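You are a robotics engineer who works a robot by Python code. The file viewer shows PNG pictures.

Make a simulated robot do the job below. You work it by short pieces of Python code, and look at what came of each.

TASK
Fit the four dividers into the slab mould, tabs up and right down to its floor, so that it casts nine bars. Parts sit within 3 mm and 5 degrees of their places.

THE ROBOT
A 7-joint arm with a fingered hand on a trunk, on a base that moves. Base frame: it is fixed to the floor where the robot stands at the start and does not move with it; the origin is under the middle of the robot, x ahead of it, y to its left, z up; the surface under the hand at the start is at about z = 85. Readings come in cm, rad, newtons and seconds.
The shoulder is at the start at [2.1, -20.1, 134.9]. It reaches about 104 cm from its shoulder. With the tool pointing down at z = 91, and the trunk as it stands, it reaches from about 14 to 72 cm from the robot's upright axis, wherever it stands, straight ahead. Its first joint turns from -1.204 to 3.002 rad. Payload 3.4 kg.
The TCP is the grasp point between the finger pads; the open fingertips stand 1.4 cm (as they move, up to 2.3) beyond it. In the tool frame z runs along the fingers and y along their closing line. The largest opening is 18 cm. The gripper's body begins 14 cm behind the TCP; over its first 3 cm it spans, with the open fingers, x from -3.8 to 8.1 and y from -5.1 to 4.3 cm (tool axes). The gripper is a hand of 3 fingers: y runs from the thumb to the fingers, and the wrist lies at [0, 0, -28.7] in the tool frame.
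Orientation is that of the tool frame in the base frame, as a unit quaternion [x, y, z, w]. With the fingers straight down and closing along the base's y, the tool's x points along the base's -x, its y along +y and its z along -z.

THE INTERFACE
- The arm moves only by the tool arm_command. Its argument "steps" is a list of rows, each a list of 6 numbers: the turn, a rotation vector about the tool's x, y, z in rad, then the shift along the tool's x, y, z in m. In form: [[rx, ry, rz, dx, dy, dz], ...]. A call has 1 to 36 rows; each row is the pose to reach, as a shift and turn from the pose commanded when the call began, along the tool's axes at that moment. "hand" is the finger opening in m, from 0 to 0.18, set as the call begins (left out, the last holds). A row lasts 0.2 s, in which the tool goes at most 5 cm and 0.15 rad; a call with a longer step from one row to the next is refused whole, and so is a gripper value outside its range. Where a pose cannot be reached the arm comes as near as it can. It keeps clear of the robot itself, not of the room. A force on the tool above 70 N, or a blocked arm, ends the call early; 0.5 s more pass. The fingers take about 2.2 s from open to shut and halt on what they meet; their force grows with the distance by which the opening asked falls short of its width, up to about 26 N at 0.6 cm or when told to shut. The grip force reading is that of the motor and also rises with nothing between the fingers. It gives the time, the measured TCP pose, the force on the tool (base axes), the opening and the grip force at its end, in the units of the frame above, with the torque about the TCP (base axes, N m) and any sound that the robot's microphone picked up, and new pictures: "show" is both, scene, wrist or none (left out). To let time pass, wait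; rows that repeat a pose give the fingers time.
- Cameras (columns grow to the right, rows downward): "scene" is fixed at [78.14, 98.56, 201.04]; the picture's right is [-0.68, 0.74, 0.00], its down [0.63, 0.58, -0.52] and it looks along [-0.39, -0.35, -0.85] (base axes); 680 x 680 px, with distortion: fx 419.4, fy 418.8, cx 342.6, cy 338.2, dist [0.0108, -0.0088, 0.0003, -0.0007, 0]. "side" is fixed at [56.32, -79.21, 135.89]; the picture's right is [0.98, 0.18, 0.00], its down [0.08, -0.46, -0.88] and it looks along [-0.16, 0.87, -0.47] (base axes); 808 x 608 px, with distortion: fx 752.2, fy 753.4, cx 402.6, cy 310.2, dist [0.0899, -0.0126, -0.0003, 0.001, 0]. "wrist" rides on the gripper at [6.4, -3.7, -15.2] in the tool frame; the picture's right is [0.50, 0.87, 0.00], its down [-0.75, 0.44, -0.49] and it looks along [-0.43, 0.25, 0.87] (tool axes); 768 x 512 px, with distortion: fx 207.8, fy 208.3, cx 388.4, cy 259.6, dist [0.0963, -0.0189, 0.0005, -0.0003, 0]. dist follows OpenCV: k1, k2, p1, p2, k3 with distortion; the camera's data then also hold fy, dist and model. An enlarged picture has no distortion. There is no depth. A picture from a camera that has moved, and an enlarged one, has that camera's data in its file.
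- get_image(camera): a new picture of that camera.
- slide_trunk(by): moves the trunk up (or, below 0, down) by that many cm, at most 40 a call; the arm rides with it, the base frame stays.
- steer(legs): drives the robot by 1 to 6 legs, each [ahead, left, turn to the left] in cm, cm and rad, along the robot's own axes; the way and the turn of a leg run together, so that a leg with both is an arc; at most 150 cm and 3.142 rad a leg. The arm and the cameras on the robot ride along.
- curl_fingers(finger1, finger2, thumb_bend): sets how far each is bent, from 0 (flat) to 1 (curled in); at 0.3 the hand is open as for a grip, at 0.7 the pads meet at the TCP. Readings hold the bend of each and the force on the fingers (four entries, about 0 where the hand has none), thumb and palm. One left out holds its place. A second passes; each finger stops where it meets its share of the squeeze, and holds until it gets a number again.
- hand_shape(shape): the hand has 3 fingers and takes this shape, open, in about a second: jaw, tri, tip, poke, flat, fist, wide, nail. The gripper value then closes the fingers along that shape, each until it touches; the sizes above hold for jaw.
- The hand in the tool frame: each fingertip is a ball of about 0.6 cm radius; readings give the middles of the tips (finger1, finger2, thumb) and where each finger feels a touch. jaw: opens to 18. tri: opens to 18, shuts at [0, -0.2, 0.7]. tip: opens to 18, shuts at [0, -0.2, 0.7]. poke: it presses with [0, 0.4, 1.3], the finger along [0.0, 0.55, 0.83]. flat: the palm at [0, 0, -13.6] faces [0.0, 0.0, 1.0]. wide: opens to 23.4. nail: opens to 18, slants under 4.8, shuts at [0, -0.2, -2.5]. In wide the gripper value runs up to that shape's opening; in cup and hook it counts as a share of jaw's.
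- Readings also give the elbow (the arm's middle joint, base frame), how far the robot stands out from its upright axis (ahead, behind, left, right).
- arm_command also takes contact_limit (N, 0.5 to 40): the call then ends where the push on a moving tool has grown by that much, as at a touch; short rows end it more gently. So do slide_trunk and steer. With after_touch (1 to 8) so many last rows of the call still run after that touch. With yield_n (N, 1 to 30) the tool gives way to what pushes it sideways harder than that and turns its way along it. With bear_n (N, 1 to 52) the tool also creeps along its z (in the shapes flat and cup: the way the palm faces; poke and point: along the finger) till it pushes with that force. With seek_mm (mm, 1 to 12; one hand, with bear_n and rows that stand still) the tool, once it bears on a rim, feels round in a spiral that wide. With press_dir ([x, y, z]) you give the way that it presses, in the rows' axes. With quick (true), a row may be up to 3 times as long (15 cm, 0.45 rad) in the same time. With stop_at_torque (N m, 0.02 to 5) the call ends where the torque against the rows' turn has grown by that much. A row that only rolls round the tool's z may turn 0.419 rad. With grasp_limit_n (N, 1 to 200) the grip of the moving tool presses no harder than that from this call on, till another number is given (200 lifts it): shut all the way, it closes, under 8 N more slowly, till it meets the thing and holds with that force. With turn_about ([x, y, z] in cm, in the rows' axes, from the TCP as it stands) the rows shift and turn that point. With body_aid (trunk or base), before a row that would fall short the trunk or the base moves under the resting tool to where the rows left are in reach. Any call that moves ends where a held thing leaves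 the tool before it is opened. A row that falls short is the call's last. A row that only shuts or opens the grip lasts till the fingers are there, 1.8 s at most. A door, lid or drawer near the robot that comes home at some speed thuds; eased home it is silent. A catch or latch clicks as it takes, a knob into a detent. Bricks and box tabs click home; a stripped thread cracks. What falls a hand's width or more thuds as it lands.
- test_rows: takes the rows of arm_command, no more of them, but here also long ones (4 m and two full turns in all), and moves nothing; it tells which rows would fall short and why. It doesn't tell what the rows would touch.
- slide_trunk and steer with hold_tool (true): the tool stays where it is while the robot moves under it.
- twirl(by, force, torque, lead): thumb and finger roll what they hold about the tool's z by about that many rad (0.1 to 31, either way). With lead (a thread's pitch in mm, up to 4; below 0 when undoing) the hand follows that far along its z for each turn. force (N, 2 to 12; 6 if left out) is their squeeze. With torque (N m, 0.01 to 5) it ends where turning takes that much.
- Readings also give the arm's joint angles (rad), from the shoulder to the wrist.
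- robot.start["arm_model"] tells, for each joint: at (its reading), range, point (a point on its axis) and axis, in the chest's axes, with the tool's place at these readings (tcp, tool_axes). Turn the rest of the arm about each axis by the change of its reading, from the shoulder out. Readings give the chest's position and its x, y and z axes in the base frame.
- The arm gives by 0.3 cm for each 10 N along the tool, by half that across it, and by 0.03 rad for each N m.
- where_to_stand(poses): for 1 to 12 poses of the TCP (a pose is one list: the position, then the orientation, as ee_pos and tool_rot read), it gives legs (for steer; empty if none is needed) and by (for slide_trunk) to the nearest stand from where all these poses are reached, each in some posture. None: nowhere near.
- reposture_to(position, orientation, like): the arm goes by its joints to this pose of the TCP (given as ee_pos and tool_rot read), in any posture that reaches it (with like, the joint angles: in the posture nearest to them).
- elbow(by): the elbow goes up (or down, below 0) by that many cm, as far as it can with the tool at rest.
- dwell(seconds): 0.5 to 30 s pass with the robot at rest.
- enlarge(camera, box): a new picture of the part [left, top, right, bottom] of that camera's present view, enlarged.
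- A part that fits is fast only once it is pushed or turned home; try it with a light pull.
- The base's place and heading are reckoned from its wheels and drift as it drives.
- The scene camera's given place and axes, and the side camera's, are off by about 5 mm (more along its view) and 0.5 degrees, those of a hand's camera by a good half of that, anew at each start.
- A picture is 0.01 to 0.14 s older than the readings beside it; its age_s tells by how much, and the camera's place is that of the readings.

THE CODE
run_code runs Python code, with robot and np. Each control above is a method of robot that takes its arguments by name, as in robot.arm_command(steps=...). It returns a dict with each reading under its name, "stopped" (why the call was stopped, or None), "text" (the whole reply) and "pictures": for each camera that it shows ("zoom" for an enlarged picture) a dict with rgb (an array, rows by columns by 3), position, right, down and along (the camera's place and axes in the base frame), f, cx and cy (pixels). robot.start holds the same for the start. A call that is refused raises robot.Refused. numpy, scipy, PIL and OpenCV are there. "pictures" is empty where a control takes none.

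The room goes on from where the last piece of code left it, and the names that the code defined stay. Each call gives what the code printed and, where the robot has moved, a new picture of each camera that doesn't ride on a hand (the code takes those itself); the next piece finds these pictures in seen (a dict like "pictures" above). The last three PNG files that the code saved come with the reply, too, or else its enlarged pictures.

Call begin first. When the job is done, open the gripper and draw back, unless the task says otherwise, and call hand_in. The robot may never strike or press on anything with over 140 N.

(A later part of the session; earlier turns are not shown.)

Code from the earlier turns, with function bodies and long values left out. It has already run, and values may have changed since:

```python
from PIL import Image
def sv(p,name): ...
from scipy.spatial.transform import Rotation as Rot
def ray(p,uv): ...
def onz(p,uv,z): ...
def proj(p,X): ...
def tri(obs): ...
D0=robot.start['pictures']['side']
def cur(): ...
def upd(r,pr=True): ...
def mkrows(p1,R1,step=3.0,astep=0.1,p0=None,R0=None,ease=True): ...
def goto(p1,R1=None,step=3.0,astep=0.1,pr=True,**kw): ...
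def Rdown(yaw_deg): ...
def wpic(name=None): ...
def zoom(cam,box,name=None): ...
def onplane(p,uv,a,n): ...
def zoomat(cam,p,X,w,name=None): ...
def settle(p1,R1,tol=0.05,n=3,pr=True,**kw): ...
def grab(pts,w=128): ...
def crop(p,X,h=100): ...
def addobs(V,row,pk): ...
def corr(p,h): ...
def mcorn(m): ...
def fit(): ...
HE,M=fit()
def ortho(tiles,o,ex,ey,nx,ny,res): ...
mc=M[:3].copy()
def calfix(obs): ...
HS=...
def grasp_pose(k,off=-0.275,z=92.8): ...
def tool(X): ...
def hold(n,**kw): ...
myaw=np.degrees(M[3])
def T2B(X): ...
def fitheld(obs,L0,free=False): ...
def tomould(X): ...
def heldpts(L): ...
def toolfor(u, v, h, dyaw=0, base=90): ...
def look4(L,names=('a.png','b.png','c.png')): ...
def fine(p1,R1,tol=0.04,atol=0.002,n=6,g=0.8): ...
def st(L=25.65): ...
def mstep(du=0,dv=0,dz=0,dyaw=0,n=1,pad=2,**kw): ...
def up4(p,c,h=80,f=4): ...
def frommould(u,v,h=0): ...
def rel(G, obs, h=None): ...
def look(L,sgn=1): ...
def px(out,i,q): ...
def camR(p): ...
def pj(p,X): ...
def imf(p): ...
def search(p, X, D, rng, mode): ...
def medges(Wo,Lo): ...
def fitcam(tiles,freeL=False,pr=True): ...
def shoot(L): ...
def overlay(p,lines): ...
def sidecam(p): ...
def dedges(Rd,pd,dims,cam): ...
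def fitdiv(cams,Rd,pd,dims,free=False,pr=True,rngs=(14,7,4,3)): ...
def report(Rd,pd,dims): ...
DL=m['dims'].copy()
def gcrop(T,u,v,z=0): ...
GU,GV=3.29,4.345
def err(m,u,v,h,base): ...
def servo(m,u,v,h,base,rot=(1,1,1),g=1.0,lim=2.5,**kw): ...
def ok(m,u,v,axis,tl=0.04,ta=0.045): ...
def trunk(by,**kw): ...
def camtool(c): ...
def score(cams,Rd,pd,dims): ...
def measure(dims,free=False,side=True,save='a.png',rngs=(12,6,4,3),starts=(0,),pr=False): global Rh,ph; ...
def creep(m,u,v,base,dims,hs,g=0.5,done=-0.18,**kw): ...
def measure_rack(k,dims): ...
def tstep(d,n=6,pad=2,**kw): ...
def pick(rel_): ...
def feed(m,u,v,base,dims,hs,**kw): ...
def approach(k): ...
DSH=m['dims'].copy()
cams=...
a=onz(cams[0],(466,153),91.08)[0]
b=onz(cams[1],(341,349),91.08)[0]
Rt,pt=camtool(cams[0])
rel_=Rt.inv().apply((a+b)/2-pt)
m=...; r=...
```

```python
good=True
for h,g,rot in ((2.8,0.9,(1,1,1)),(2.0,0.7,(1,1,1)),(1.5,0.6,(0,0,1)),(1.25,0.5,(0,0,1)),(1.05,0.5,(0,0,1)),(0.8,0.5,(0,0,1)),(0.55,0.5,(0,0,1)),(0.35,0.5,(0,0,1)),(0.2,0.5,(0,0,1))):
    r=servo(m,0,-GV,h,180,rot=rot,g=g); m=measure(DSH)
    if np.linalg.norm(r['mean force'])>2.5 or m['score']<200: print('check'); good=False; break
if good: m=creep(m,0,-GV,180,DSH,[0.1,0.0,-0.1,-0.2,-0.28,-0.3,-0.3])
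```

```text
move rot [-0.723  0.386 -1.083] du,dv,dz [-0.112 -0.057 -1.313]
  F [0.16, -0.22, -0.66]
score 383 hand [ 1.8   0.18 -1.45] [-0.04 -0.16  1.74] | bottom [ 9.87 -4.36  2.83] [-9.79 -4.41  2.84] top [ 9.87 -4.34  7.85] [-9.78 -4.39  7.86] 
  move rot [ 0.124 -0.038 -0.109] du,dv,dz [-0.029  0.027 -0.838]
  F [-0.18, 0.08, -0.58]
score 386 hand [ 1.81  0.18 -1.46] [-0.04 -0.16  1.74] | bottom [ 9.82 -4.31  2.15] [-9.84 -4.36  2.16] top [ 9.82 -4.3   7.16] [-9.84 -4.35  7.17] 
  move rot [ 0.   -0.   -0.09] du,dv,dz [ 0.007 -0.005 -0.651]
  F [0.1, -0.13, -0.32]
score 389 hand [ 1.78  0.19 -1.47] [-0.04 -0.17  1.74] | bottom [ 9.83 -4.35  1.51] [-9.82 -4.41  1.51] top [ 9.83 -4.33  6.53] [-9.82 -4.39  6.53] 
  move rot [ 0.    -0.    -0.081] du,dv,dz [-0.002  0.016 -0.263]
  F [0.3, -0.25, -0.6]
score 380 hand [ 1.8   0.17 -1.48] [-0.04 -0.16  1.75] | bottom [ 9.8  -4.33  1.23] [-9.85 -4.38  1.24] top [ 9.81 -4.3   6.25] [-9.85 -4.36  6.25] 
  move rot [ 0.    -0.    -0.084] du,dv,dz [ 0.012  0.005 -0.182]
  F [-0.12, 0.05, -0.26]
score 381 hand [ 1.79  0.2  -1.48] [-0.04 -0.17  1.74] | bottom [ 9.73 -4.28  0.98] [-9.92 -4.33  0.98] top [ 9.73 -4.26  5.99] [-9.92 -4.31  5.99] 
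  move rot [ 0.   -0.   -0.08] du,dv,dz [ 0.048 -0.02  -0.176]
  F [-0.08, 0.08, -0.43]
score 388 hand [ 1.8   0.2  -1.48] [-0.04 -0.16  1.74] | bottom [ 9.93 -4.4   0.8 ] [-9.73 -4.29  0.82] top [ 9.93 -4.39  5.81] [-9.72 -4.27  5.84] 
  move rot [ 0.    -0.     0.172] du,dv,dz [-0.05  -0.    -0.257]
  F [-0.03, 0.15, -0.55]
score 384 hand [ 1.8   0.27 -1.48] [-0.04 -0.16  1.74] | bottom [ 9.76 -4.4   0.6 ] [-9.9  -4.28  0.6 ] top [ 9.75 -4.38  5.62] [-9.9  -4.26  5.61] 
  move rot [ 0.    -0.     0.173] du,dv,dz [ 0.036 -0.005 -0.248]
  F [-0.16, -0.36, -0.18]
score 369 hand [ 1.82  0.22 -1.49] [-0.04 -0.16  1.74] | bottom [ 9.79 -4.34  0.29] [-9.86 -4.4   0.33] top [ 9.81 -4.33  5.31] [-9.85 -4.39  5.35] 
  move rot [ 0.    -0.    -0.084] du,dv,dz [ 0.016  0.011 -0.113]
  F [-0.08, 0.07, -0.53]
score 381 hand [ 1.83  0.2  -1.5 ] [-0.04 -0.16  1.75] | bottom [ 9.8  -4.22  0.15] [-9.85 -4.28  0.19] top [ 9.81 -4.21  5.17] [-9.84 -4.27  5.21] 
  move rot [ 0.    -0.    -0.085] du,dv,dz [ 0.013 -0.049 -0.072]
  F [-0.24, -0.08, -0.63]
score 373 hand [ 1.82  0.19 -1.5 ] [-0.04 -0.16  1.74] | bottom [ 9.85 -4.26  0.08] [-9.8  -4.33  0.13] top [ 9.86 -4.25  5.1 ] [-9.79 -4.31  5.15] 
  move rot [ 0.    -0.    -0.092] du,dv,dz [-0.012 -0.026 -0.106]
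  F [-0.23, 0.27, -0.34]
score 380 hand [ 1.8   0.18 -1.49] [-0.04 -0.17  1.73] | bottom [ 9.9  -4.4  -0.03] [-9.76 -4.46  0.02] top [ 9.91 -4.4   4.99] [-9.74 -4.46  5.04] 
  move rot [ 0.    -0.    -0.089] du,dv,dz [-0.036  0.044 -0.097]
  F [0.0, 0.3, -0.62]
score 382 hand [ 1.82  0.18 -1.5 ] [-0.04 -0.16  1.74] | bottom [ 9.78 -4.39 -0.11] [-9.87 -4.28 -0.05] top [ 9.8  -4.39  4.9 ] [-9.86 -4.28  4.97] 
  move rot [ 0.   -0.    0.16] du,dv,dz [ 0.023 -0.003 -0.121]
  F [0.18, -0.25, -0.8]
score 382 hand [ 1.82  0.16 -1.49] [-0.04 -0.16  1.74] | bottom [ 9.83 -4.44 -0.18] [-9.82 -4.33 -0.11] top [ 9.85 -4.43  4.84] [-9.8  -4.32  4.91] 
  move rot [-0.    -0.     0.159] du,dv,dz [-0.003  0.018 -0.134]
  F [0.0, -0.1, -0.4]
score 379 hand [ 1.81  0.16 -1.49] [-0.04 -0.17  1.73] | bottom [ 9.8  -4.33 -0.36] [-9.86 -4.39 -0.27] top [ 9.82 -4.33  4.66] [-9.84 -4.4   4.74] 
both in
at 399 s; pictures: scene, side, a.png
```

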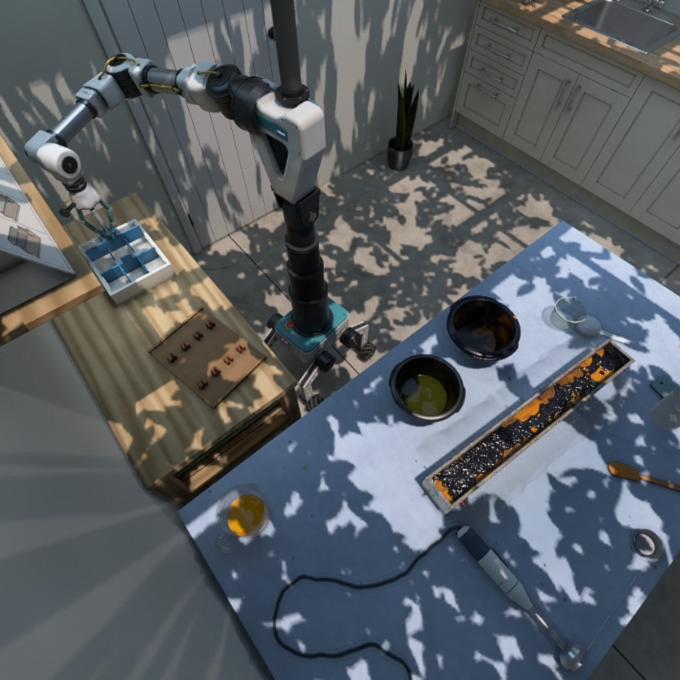

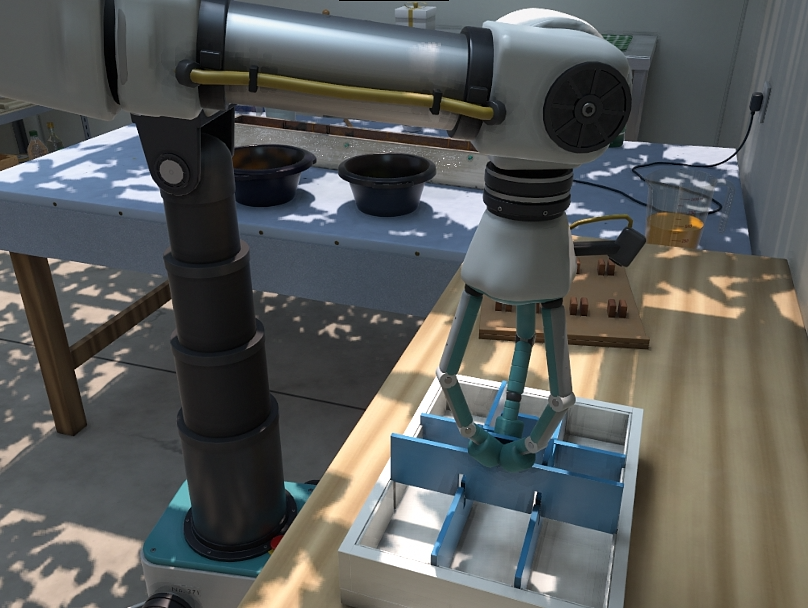

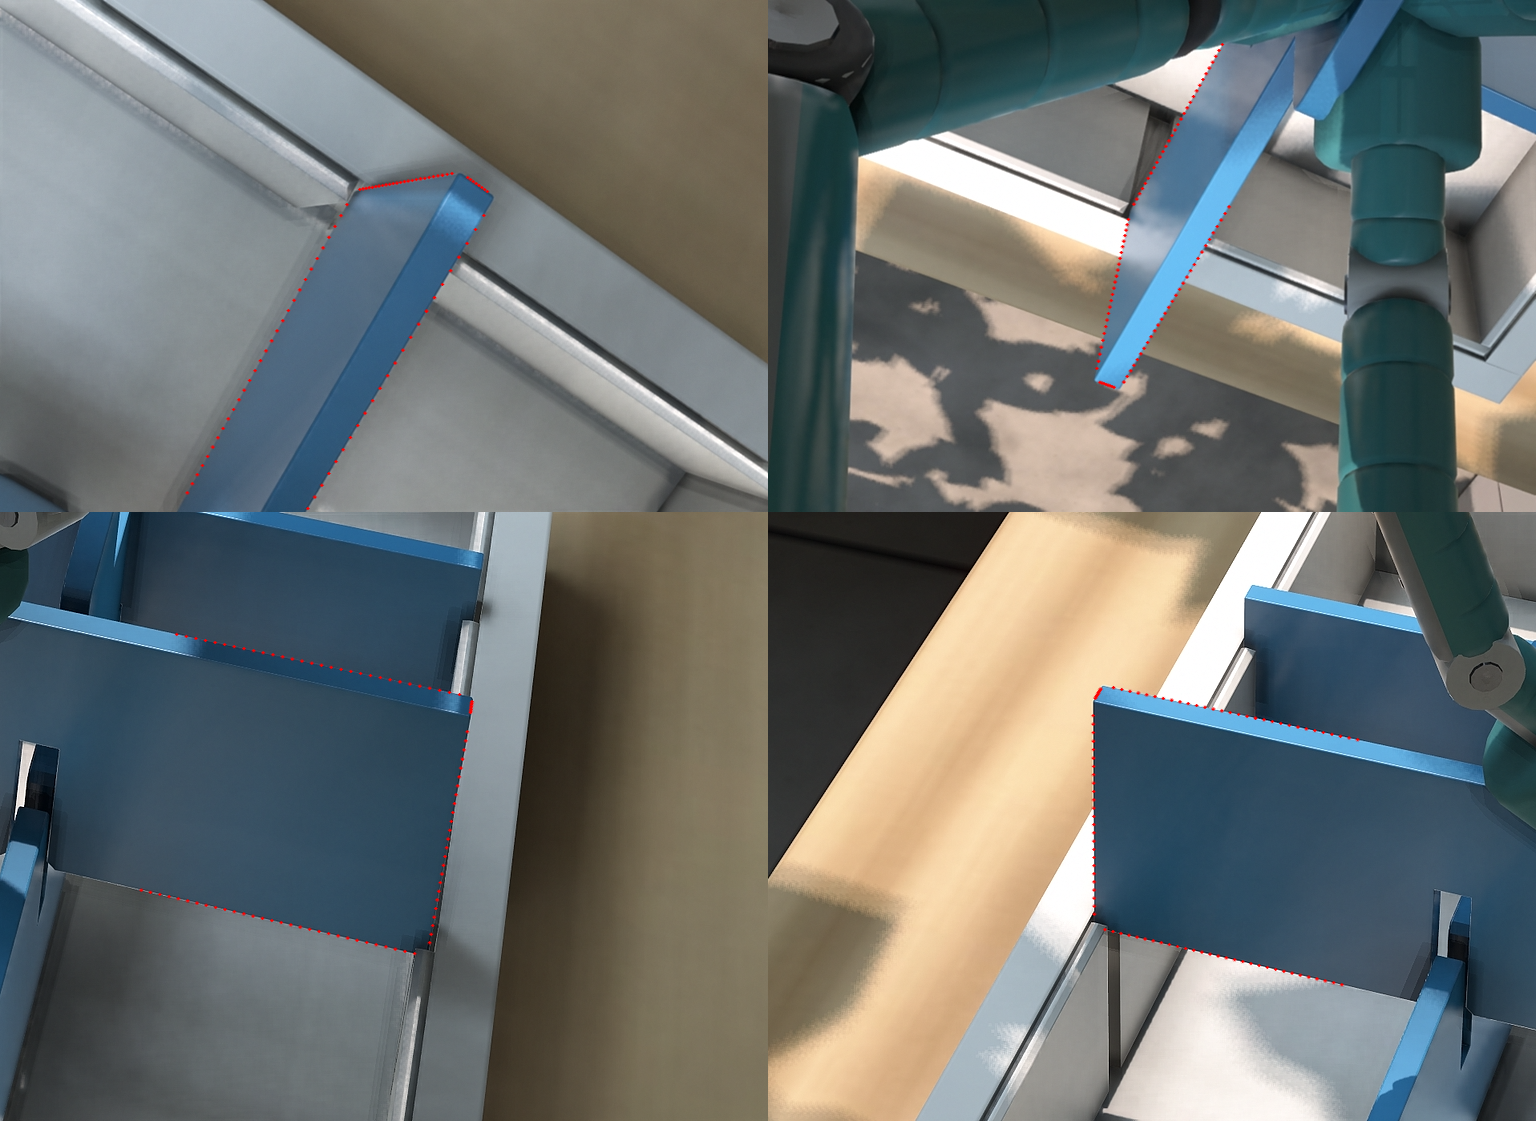

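```python
m=feed(m,0,-GV,180,DSH,(-0.55,-0.9,-1.3,-1.55,-1.8,-2.3,-3.0,-3.6))
if max(m['P'][0,2],m['P'][1,2])<-3.3:
    r=mstep(dz=-1.2,n=12,contact_limit=4);upd(r)
    r=upd(robot.dwell(seconds=1));print(r['mean force'])
    m=measure(DSH)
```

```text
move rot [-0. -0. -0.] du,dv,dz [ 0.013  0.006 -0.234]
  F [0.0, 0.08, -0.54]
score 374 hand [ 1.8   0.26 -1.5 ] [-0.04 -0.17  1.73] | bottom [ 9.77 -4.29 -0.57] [-9.89 -4.36 -0.52] top [ 9.78 -4.3   4.45] [-9.88 -4.37  4.5 ] 
  move rot [-0. -0. -0.] du,dv,dz [ 0.024 -0.007 -0.356]
  F [-0.07, -0.01, -0.67]
score 365 hand [ 1.87  0.1  -1.31] [-0.04 -0.17  1.71] | bottom [ 9.86 -4.41 -1.01] [-9.79 -4.42 -0.91] top [ 9.89 -4.43  4.01] [-9.77 -4.43  4.11] 
  move rot [-0. -0. -0.] du,dv,dz [-0.014  0.028 -0.341]
  F [-0.03, -0.19, -0.48]
score 358 hand [ 1.48  0.28 -1.29] [-0.04 -0.16  1.71] | bottom [ 9.81 -4.29 -1.3 ] [-9.84 -4.28 -1.25] top [ 9.82 -4.27  3.72] [-9.83 -4.26  3.77] 
  move rot [ 0. -0.  0.] du,dv,dz [ 0.007 -0.024 -0.277]
  F [-0.25, -0.03, -0.42]
score 348 hand [ 1.79  0.14 -1.5 ] [-0.04 -0.17  1.72] | bottom [ 9.85 -4.28 -1.57] [-9.81 -4.35 -1.47] top [ 9.87 -4.29  3.45] [-9.78 -4.35  3.54] 
  move rot [-0. -0. -0.] du,dv,dz [-0.009 -0.013 -0.279]
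  F [0.03, -0.07, -0.47]
score 339 hand [ 1.75  0.16 -1.36] [-0.05 -0.17  1.72] | bottom [ 9.79 -4.28 -1.86] [-9.87 -4.3  -1.77] top [ 9.81 -4.28  3.16] [-9.85 -4.3   3.24] 
  move rot [-0. -0. -0.] du,dv,dz [ 0.016 -0.023 -0.484]
  F [-0.15, 0.14, -0.56]
score 331 hand [ 1.87  0.41 -1.54] [-0.04 -0.17  1.72] | bottom [ 9.78 -4.33 -2.37] [-9.88 -4.41 -2.36] top [ 9.78 -4.34  2.65] [-9.88 -4.43  2.65] 
  move rot [-0.  0. -0.] du,dv,dz [ 0.021  0.01  -0.634]
  F [-0.26, -0.12, -0.15]
score 290 hand [ 1.94  0.19 -1.55] [-0.05 -0.17  1.72] | bottom [ 9.78 -4.32 -2.99] [-9.88 -4.41 -2.91] top [ 9.8  -4.34  2.03] [-9.86 -4.42  2.11] 
  move rot [-0. -0. -0.] du,dv,dz [ 0.019  0.007 -0.649]
  F [0.02, 0.24, -0.34]
score 292 hand [ 2.    0.17 -1.53] [-0.05 -0.17  1.72] | bottom [ 9.78 -4.32 -3.6 ] [-9.87 -4.4  -3.51] top [ 9.8  -4.35  1.42] [-9.85 -4.43  1.5 ] 
t 418.1 pos [55.34, -28.33, 93.77] rot [0.996, -0.089, -0.006, 0.015] F [-0.7, 0.1, -1.5] T [-0.02, 0.0, -0.01] gap 0.54 gf 26.4 stop stopped in row 8: the force on the tool changed by as much as was asked; the commanded pose now lies on the row's line, as far along as the tool got
t 419.1 pos [55.34, -28.3, 93.76] rot [0.996, -0.089, -0.005, 0.015] F [0.6, 0.0, 1.8] T [-0.01, -0.05, 0.0] gap 0.55 gf 26.2 stop None
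[0.09, -0.3, 0.9]
score 293 hand [ 1.83  0.42 -1.62] [-0.04 -0.16  1.7 ] | bottom [ 9.89 -4.29 -4.02] [-9.76 -4.4  -4.02] top [ 9.89 -4.3   1.  ] [-9.77 -4.4   1.  ]
at 419 s; pictures: scene, side, a.png
```

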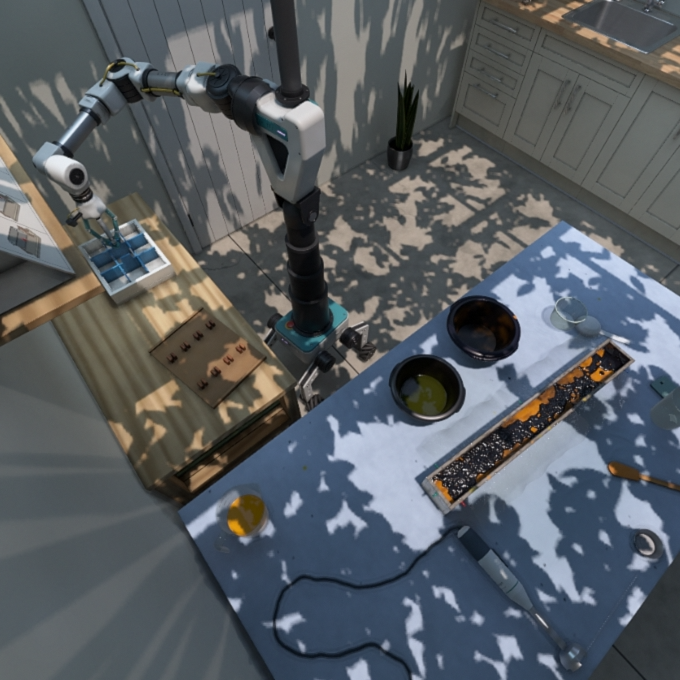

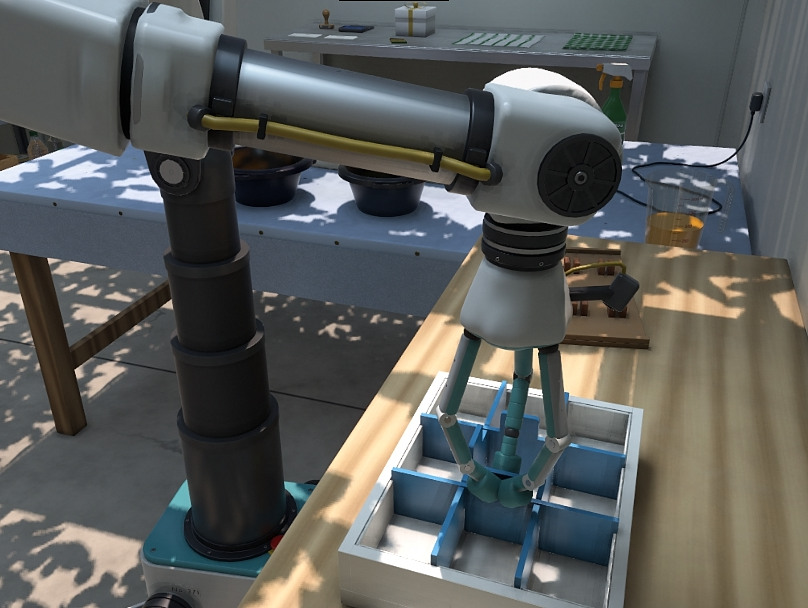

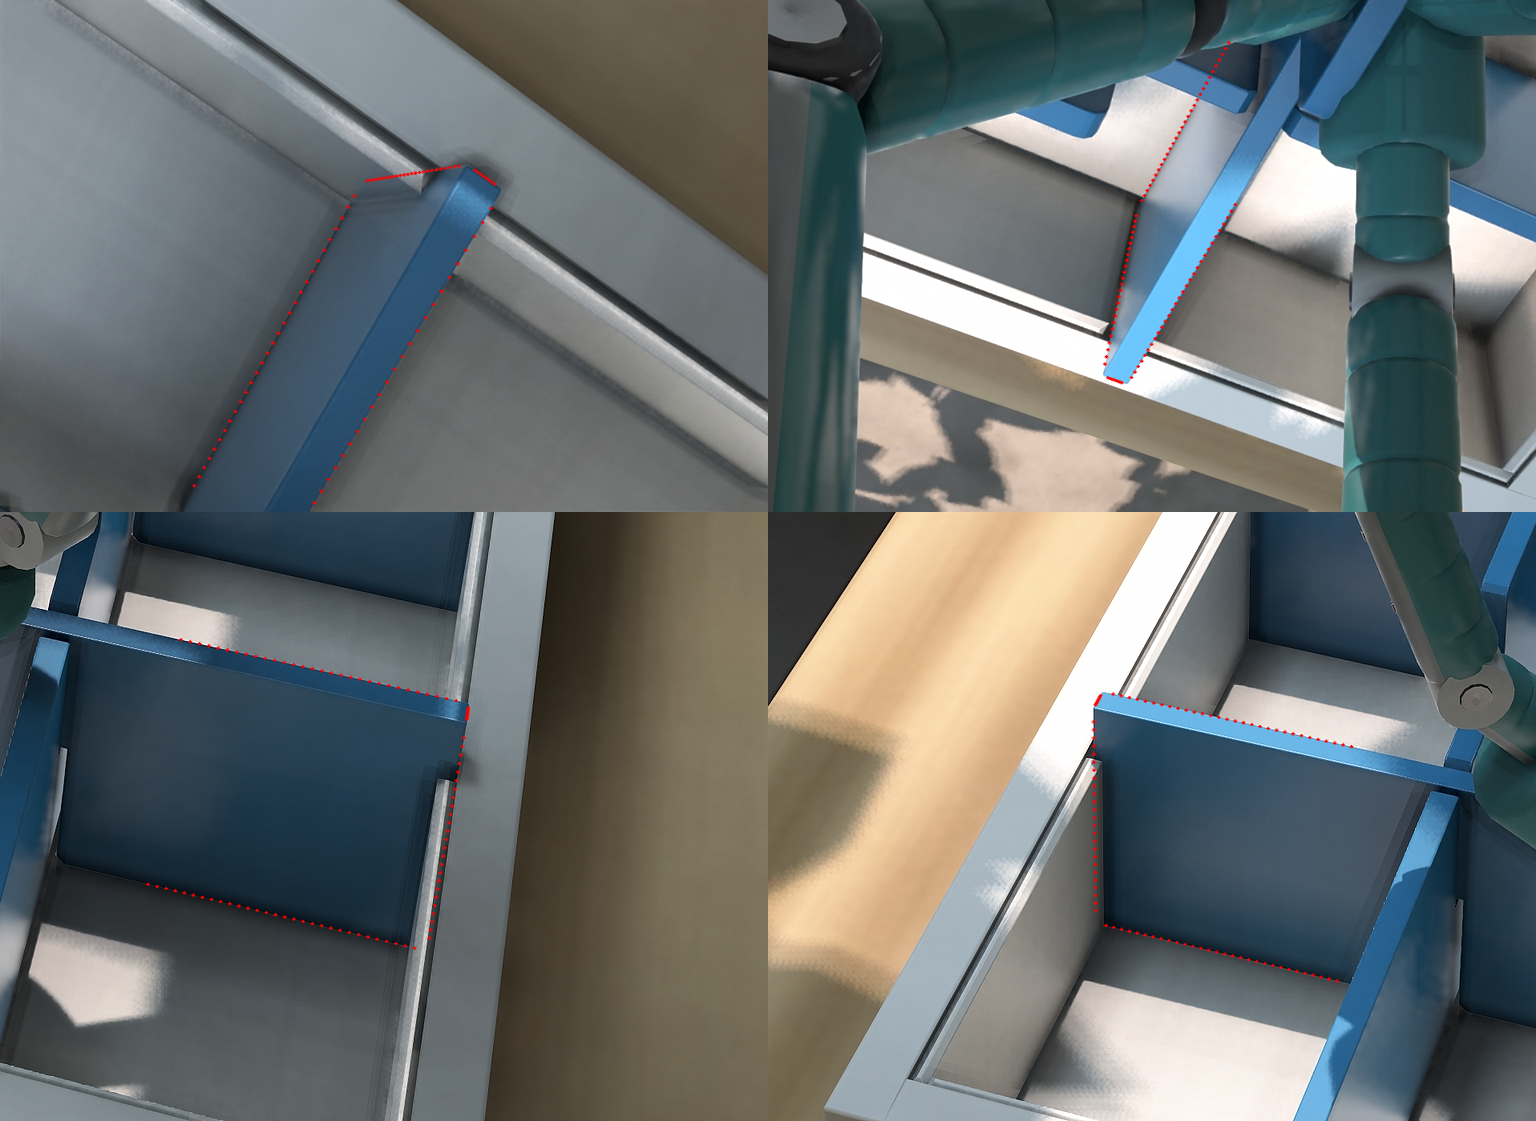

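```python
r=hold(6,hand=0.024); print(r['finger forces'])
r=mstep(dz=4.0,n=8,contact_limit=4);upd(r)
p,R=cur(); goto([p[0],p[1],102],R,step=1.5)
goto(frommould(-2,-3,102-mc[2]),Rdown(myaw+90),hand=0.18,astep=0.08); hold(4); upd(robot.dwell(seconds=1))
T=shoot(25.9); x=fitcam(T); W=corr(wpic(),HE)
res=[]
for nm,u,v,base,dims in [('long+',GU,0,90,DL),('long-',-GU,0,90,DL),('short+',0,GV,0,DSH),('short-',0,-GV,180,DSH)]:
    Rd=Rdown(myaw+base); pd=frommould(u,v,1.02); cams=[]
    for s in (1,-1):
        X=Rd.apply([s*dims[0]/2*0.85,0,1.5])+pd
        cams+=[corr(corr(zoomat('wrist',W,X,150),HE),x[:6]),sidecam(zoomat('side',corr(D0,HS),X,160))]
    Rd2,pd2,_,ims=fitdiv(cams,Rd,pd,dims,pr=False,rngs=(6,4,3))
    print(nm,'score',score(cams,Rd2,pd2,dims),'tilt deg',np.degrees((Rd.inv()*Rd2).as_rotvec()).round(2)); report(Rd2,pd2,dims)
zoomat('wrist',W,mc,400,'a.png')
goto([38,-30,112],Rdown(30),step=2.5,astep=0.08); r=upd(robot.dwell(seconds=1))
zoomat('side',corr(D0,HS),mc,400,'b.png'); zoom('scene',[70,205,185,315],'c.png')
```

```text
t 421.2 pos [55.33, -28.3, 93.72] rot [0.996, -0.089, -0.005, 0.015] F [0.5, 0.2, -0.1] T [-0.01, 0.0, 0.0] gap 2.31 gf 0.0 stop None
[0.1, 0.1, 0.0, 0.0, 0.0, 0.0]
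t 423.4 pos [55.24, -28.5, 97.73] rot [0.996, -0.089, -0.005, 0.015] F [-0.2, 0.3, -0.2] T [0.01, 0.0, 0.06] gap 2.31 gf 0.0 stop None
t 424.5 pos [55.32, -28.26, 101.82] rot [0.996, -0.089, -0.005, 0.015] F [-0.7, 0.6, 0.3] T [0.03, -0.02, 0.03] gap 2.31 gf 0.1 stop None
t 429.1 pos [53.41, -26.64, 102.04] rot [-0.65, 0.76, 0.001, 0.0] F [-0.1, -0.3, -0.5] T [0.0, 0.03, 0.0] gap 17.83 gf 0.0 stop None
t 430.0 pos [53.38, -26.64, 102.05] rot [-0.65, 0.76, 0.001, 0.0] F [-0.7, 0.3, -0.5] T [0.0, 0.01, -0.01] gap 17.83 gf 0.1 stop None
t 431.0 pos [53.38, -26.65, 102.05] rot [-0.65, 0.76, 0.001, 0.0] F [0.0, -0.4, -0.2] T [-0.02, 0.01, 0.02] gap 17.83 gf 0.0 stop None
cam [ 0.003 -0.004 -0.001  0.125  0.008  0.078  0.   ] n [139, 331, 265, 196] med 0.09 p90 0.23
long+ score 242 tilt deg [ 0.24  0.28 -0.12]
bottom +x end [  3.329 -12.884  -3.962]  -x end [ 3.277 13.07  -4.09 ]
top    +x end [  3.308 -12.859   1.096]  -x end [ 3.256 13.095  0.968]
long- score 248 tilt deg [-0.42  0.01 -0.02]
bottom +x end [ -3.29  -12.998  -4.006]  -x end [-3.3   12.957 -4.009]
top    +x end [ -3.253 -12.997   1.052]  -x end [-3.263 12.957  1.049]
short+ score 334 tilt deg [-0.01  0.03  0.04]
bottom +x end [-9.879  4.356 -4.016]  -x end [ 9.777  4.342 -4.025]
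top    +x end [-9.877  4.354  1.001]  -x end [9.779 4.341 0.992]
short- score 329 tilt deg [ 0.12 -0.11 -0.26]
bottom +x end [ 9.88  -4.282 -4.048]  -x end [-9.776 -4.372 -4.009]
top    +x end [ 9.89  -4.293  0.969]  -x end [-9.766 -4.382  1.008]
t 434.0 pos [37.99, -30.12, 111.87] rot [-0.256, 0.967, -0.002, 0.005] F [0.2, 0.6, 0.4] T [-0.03, 0.03, 0.0] gap 17.83 gf 0.0 stop None
t 435.0 pos [37.97, -30.12, 111.91] rot [-0.256, 0.967, -0.001, 0.004] F [-0.4, -0.6, -1.4] T [0.0, -0.02, 0.01] gap 17.83 gf 0.1 stop None
at 435 s; pictures: scene, side, a.png, b.png, c.png
```

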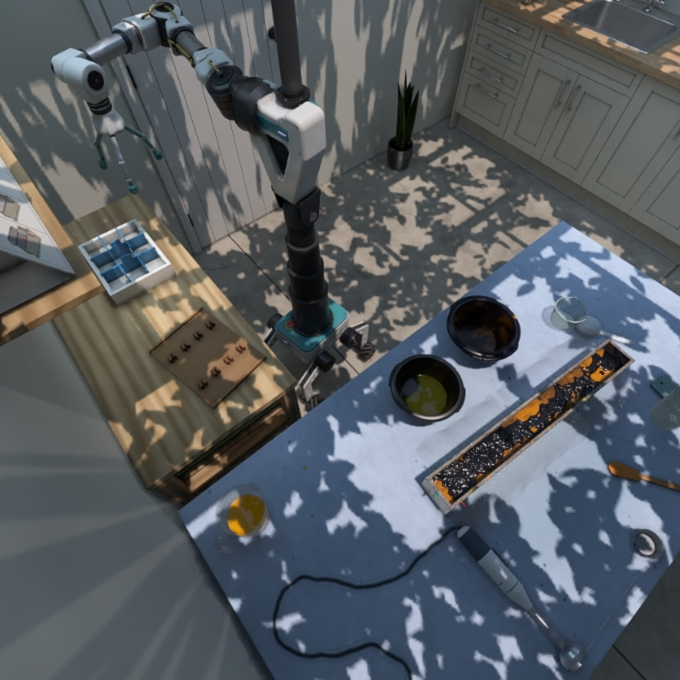

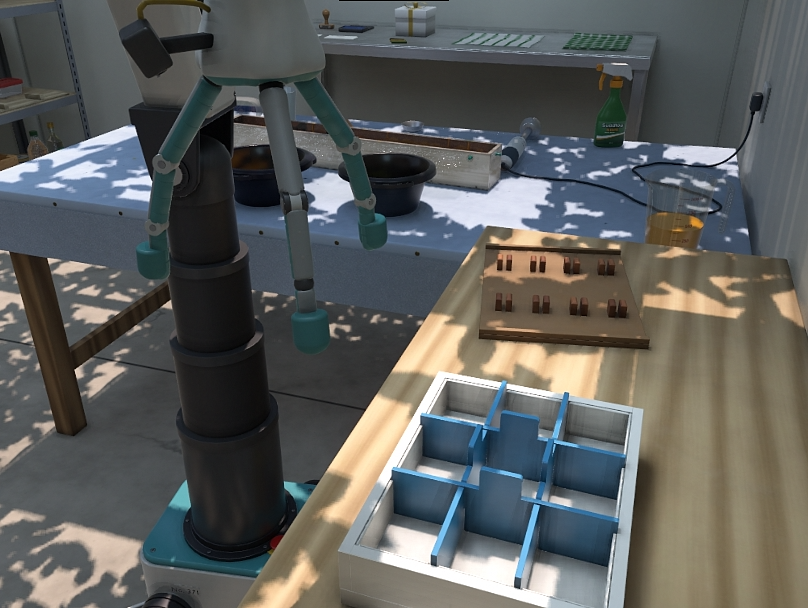

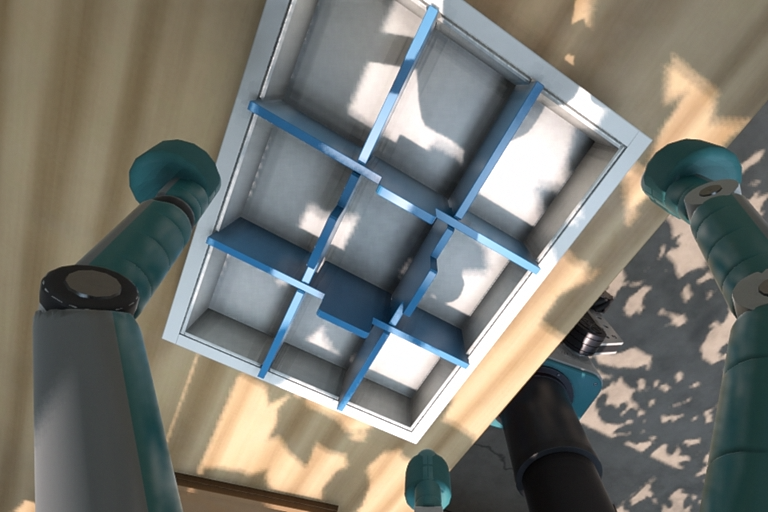

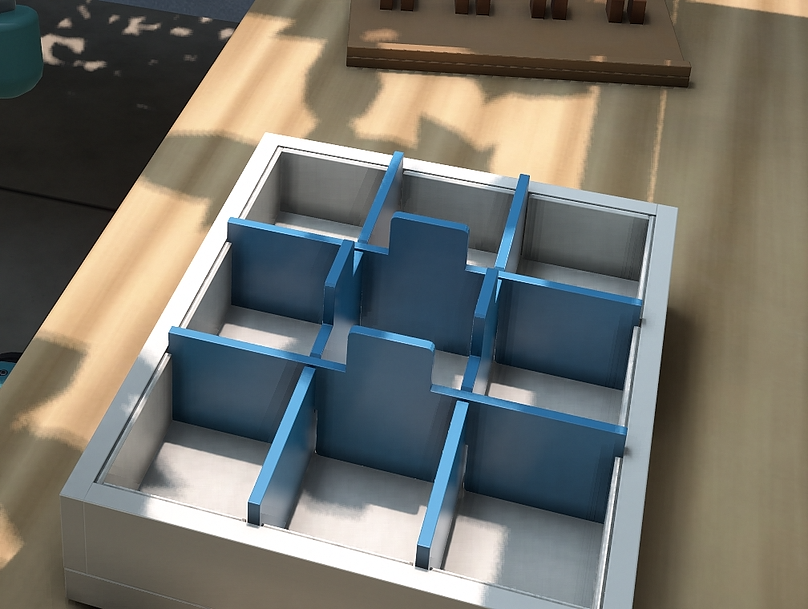

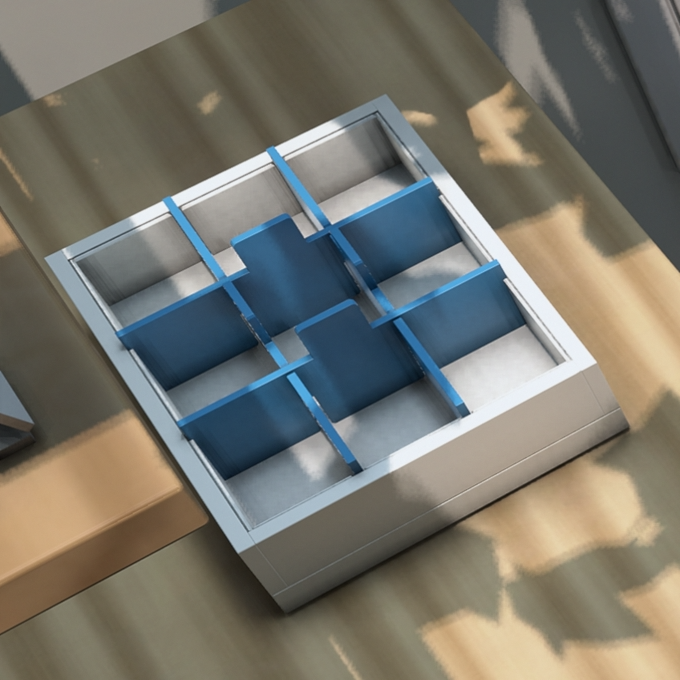

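Request:
hand_in()

```text
Handed in.
```

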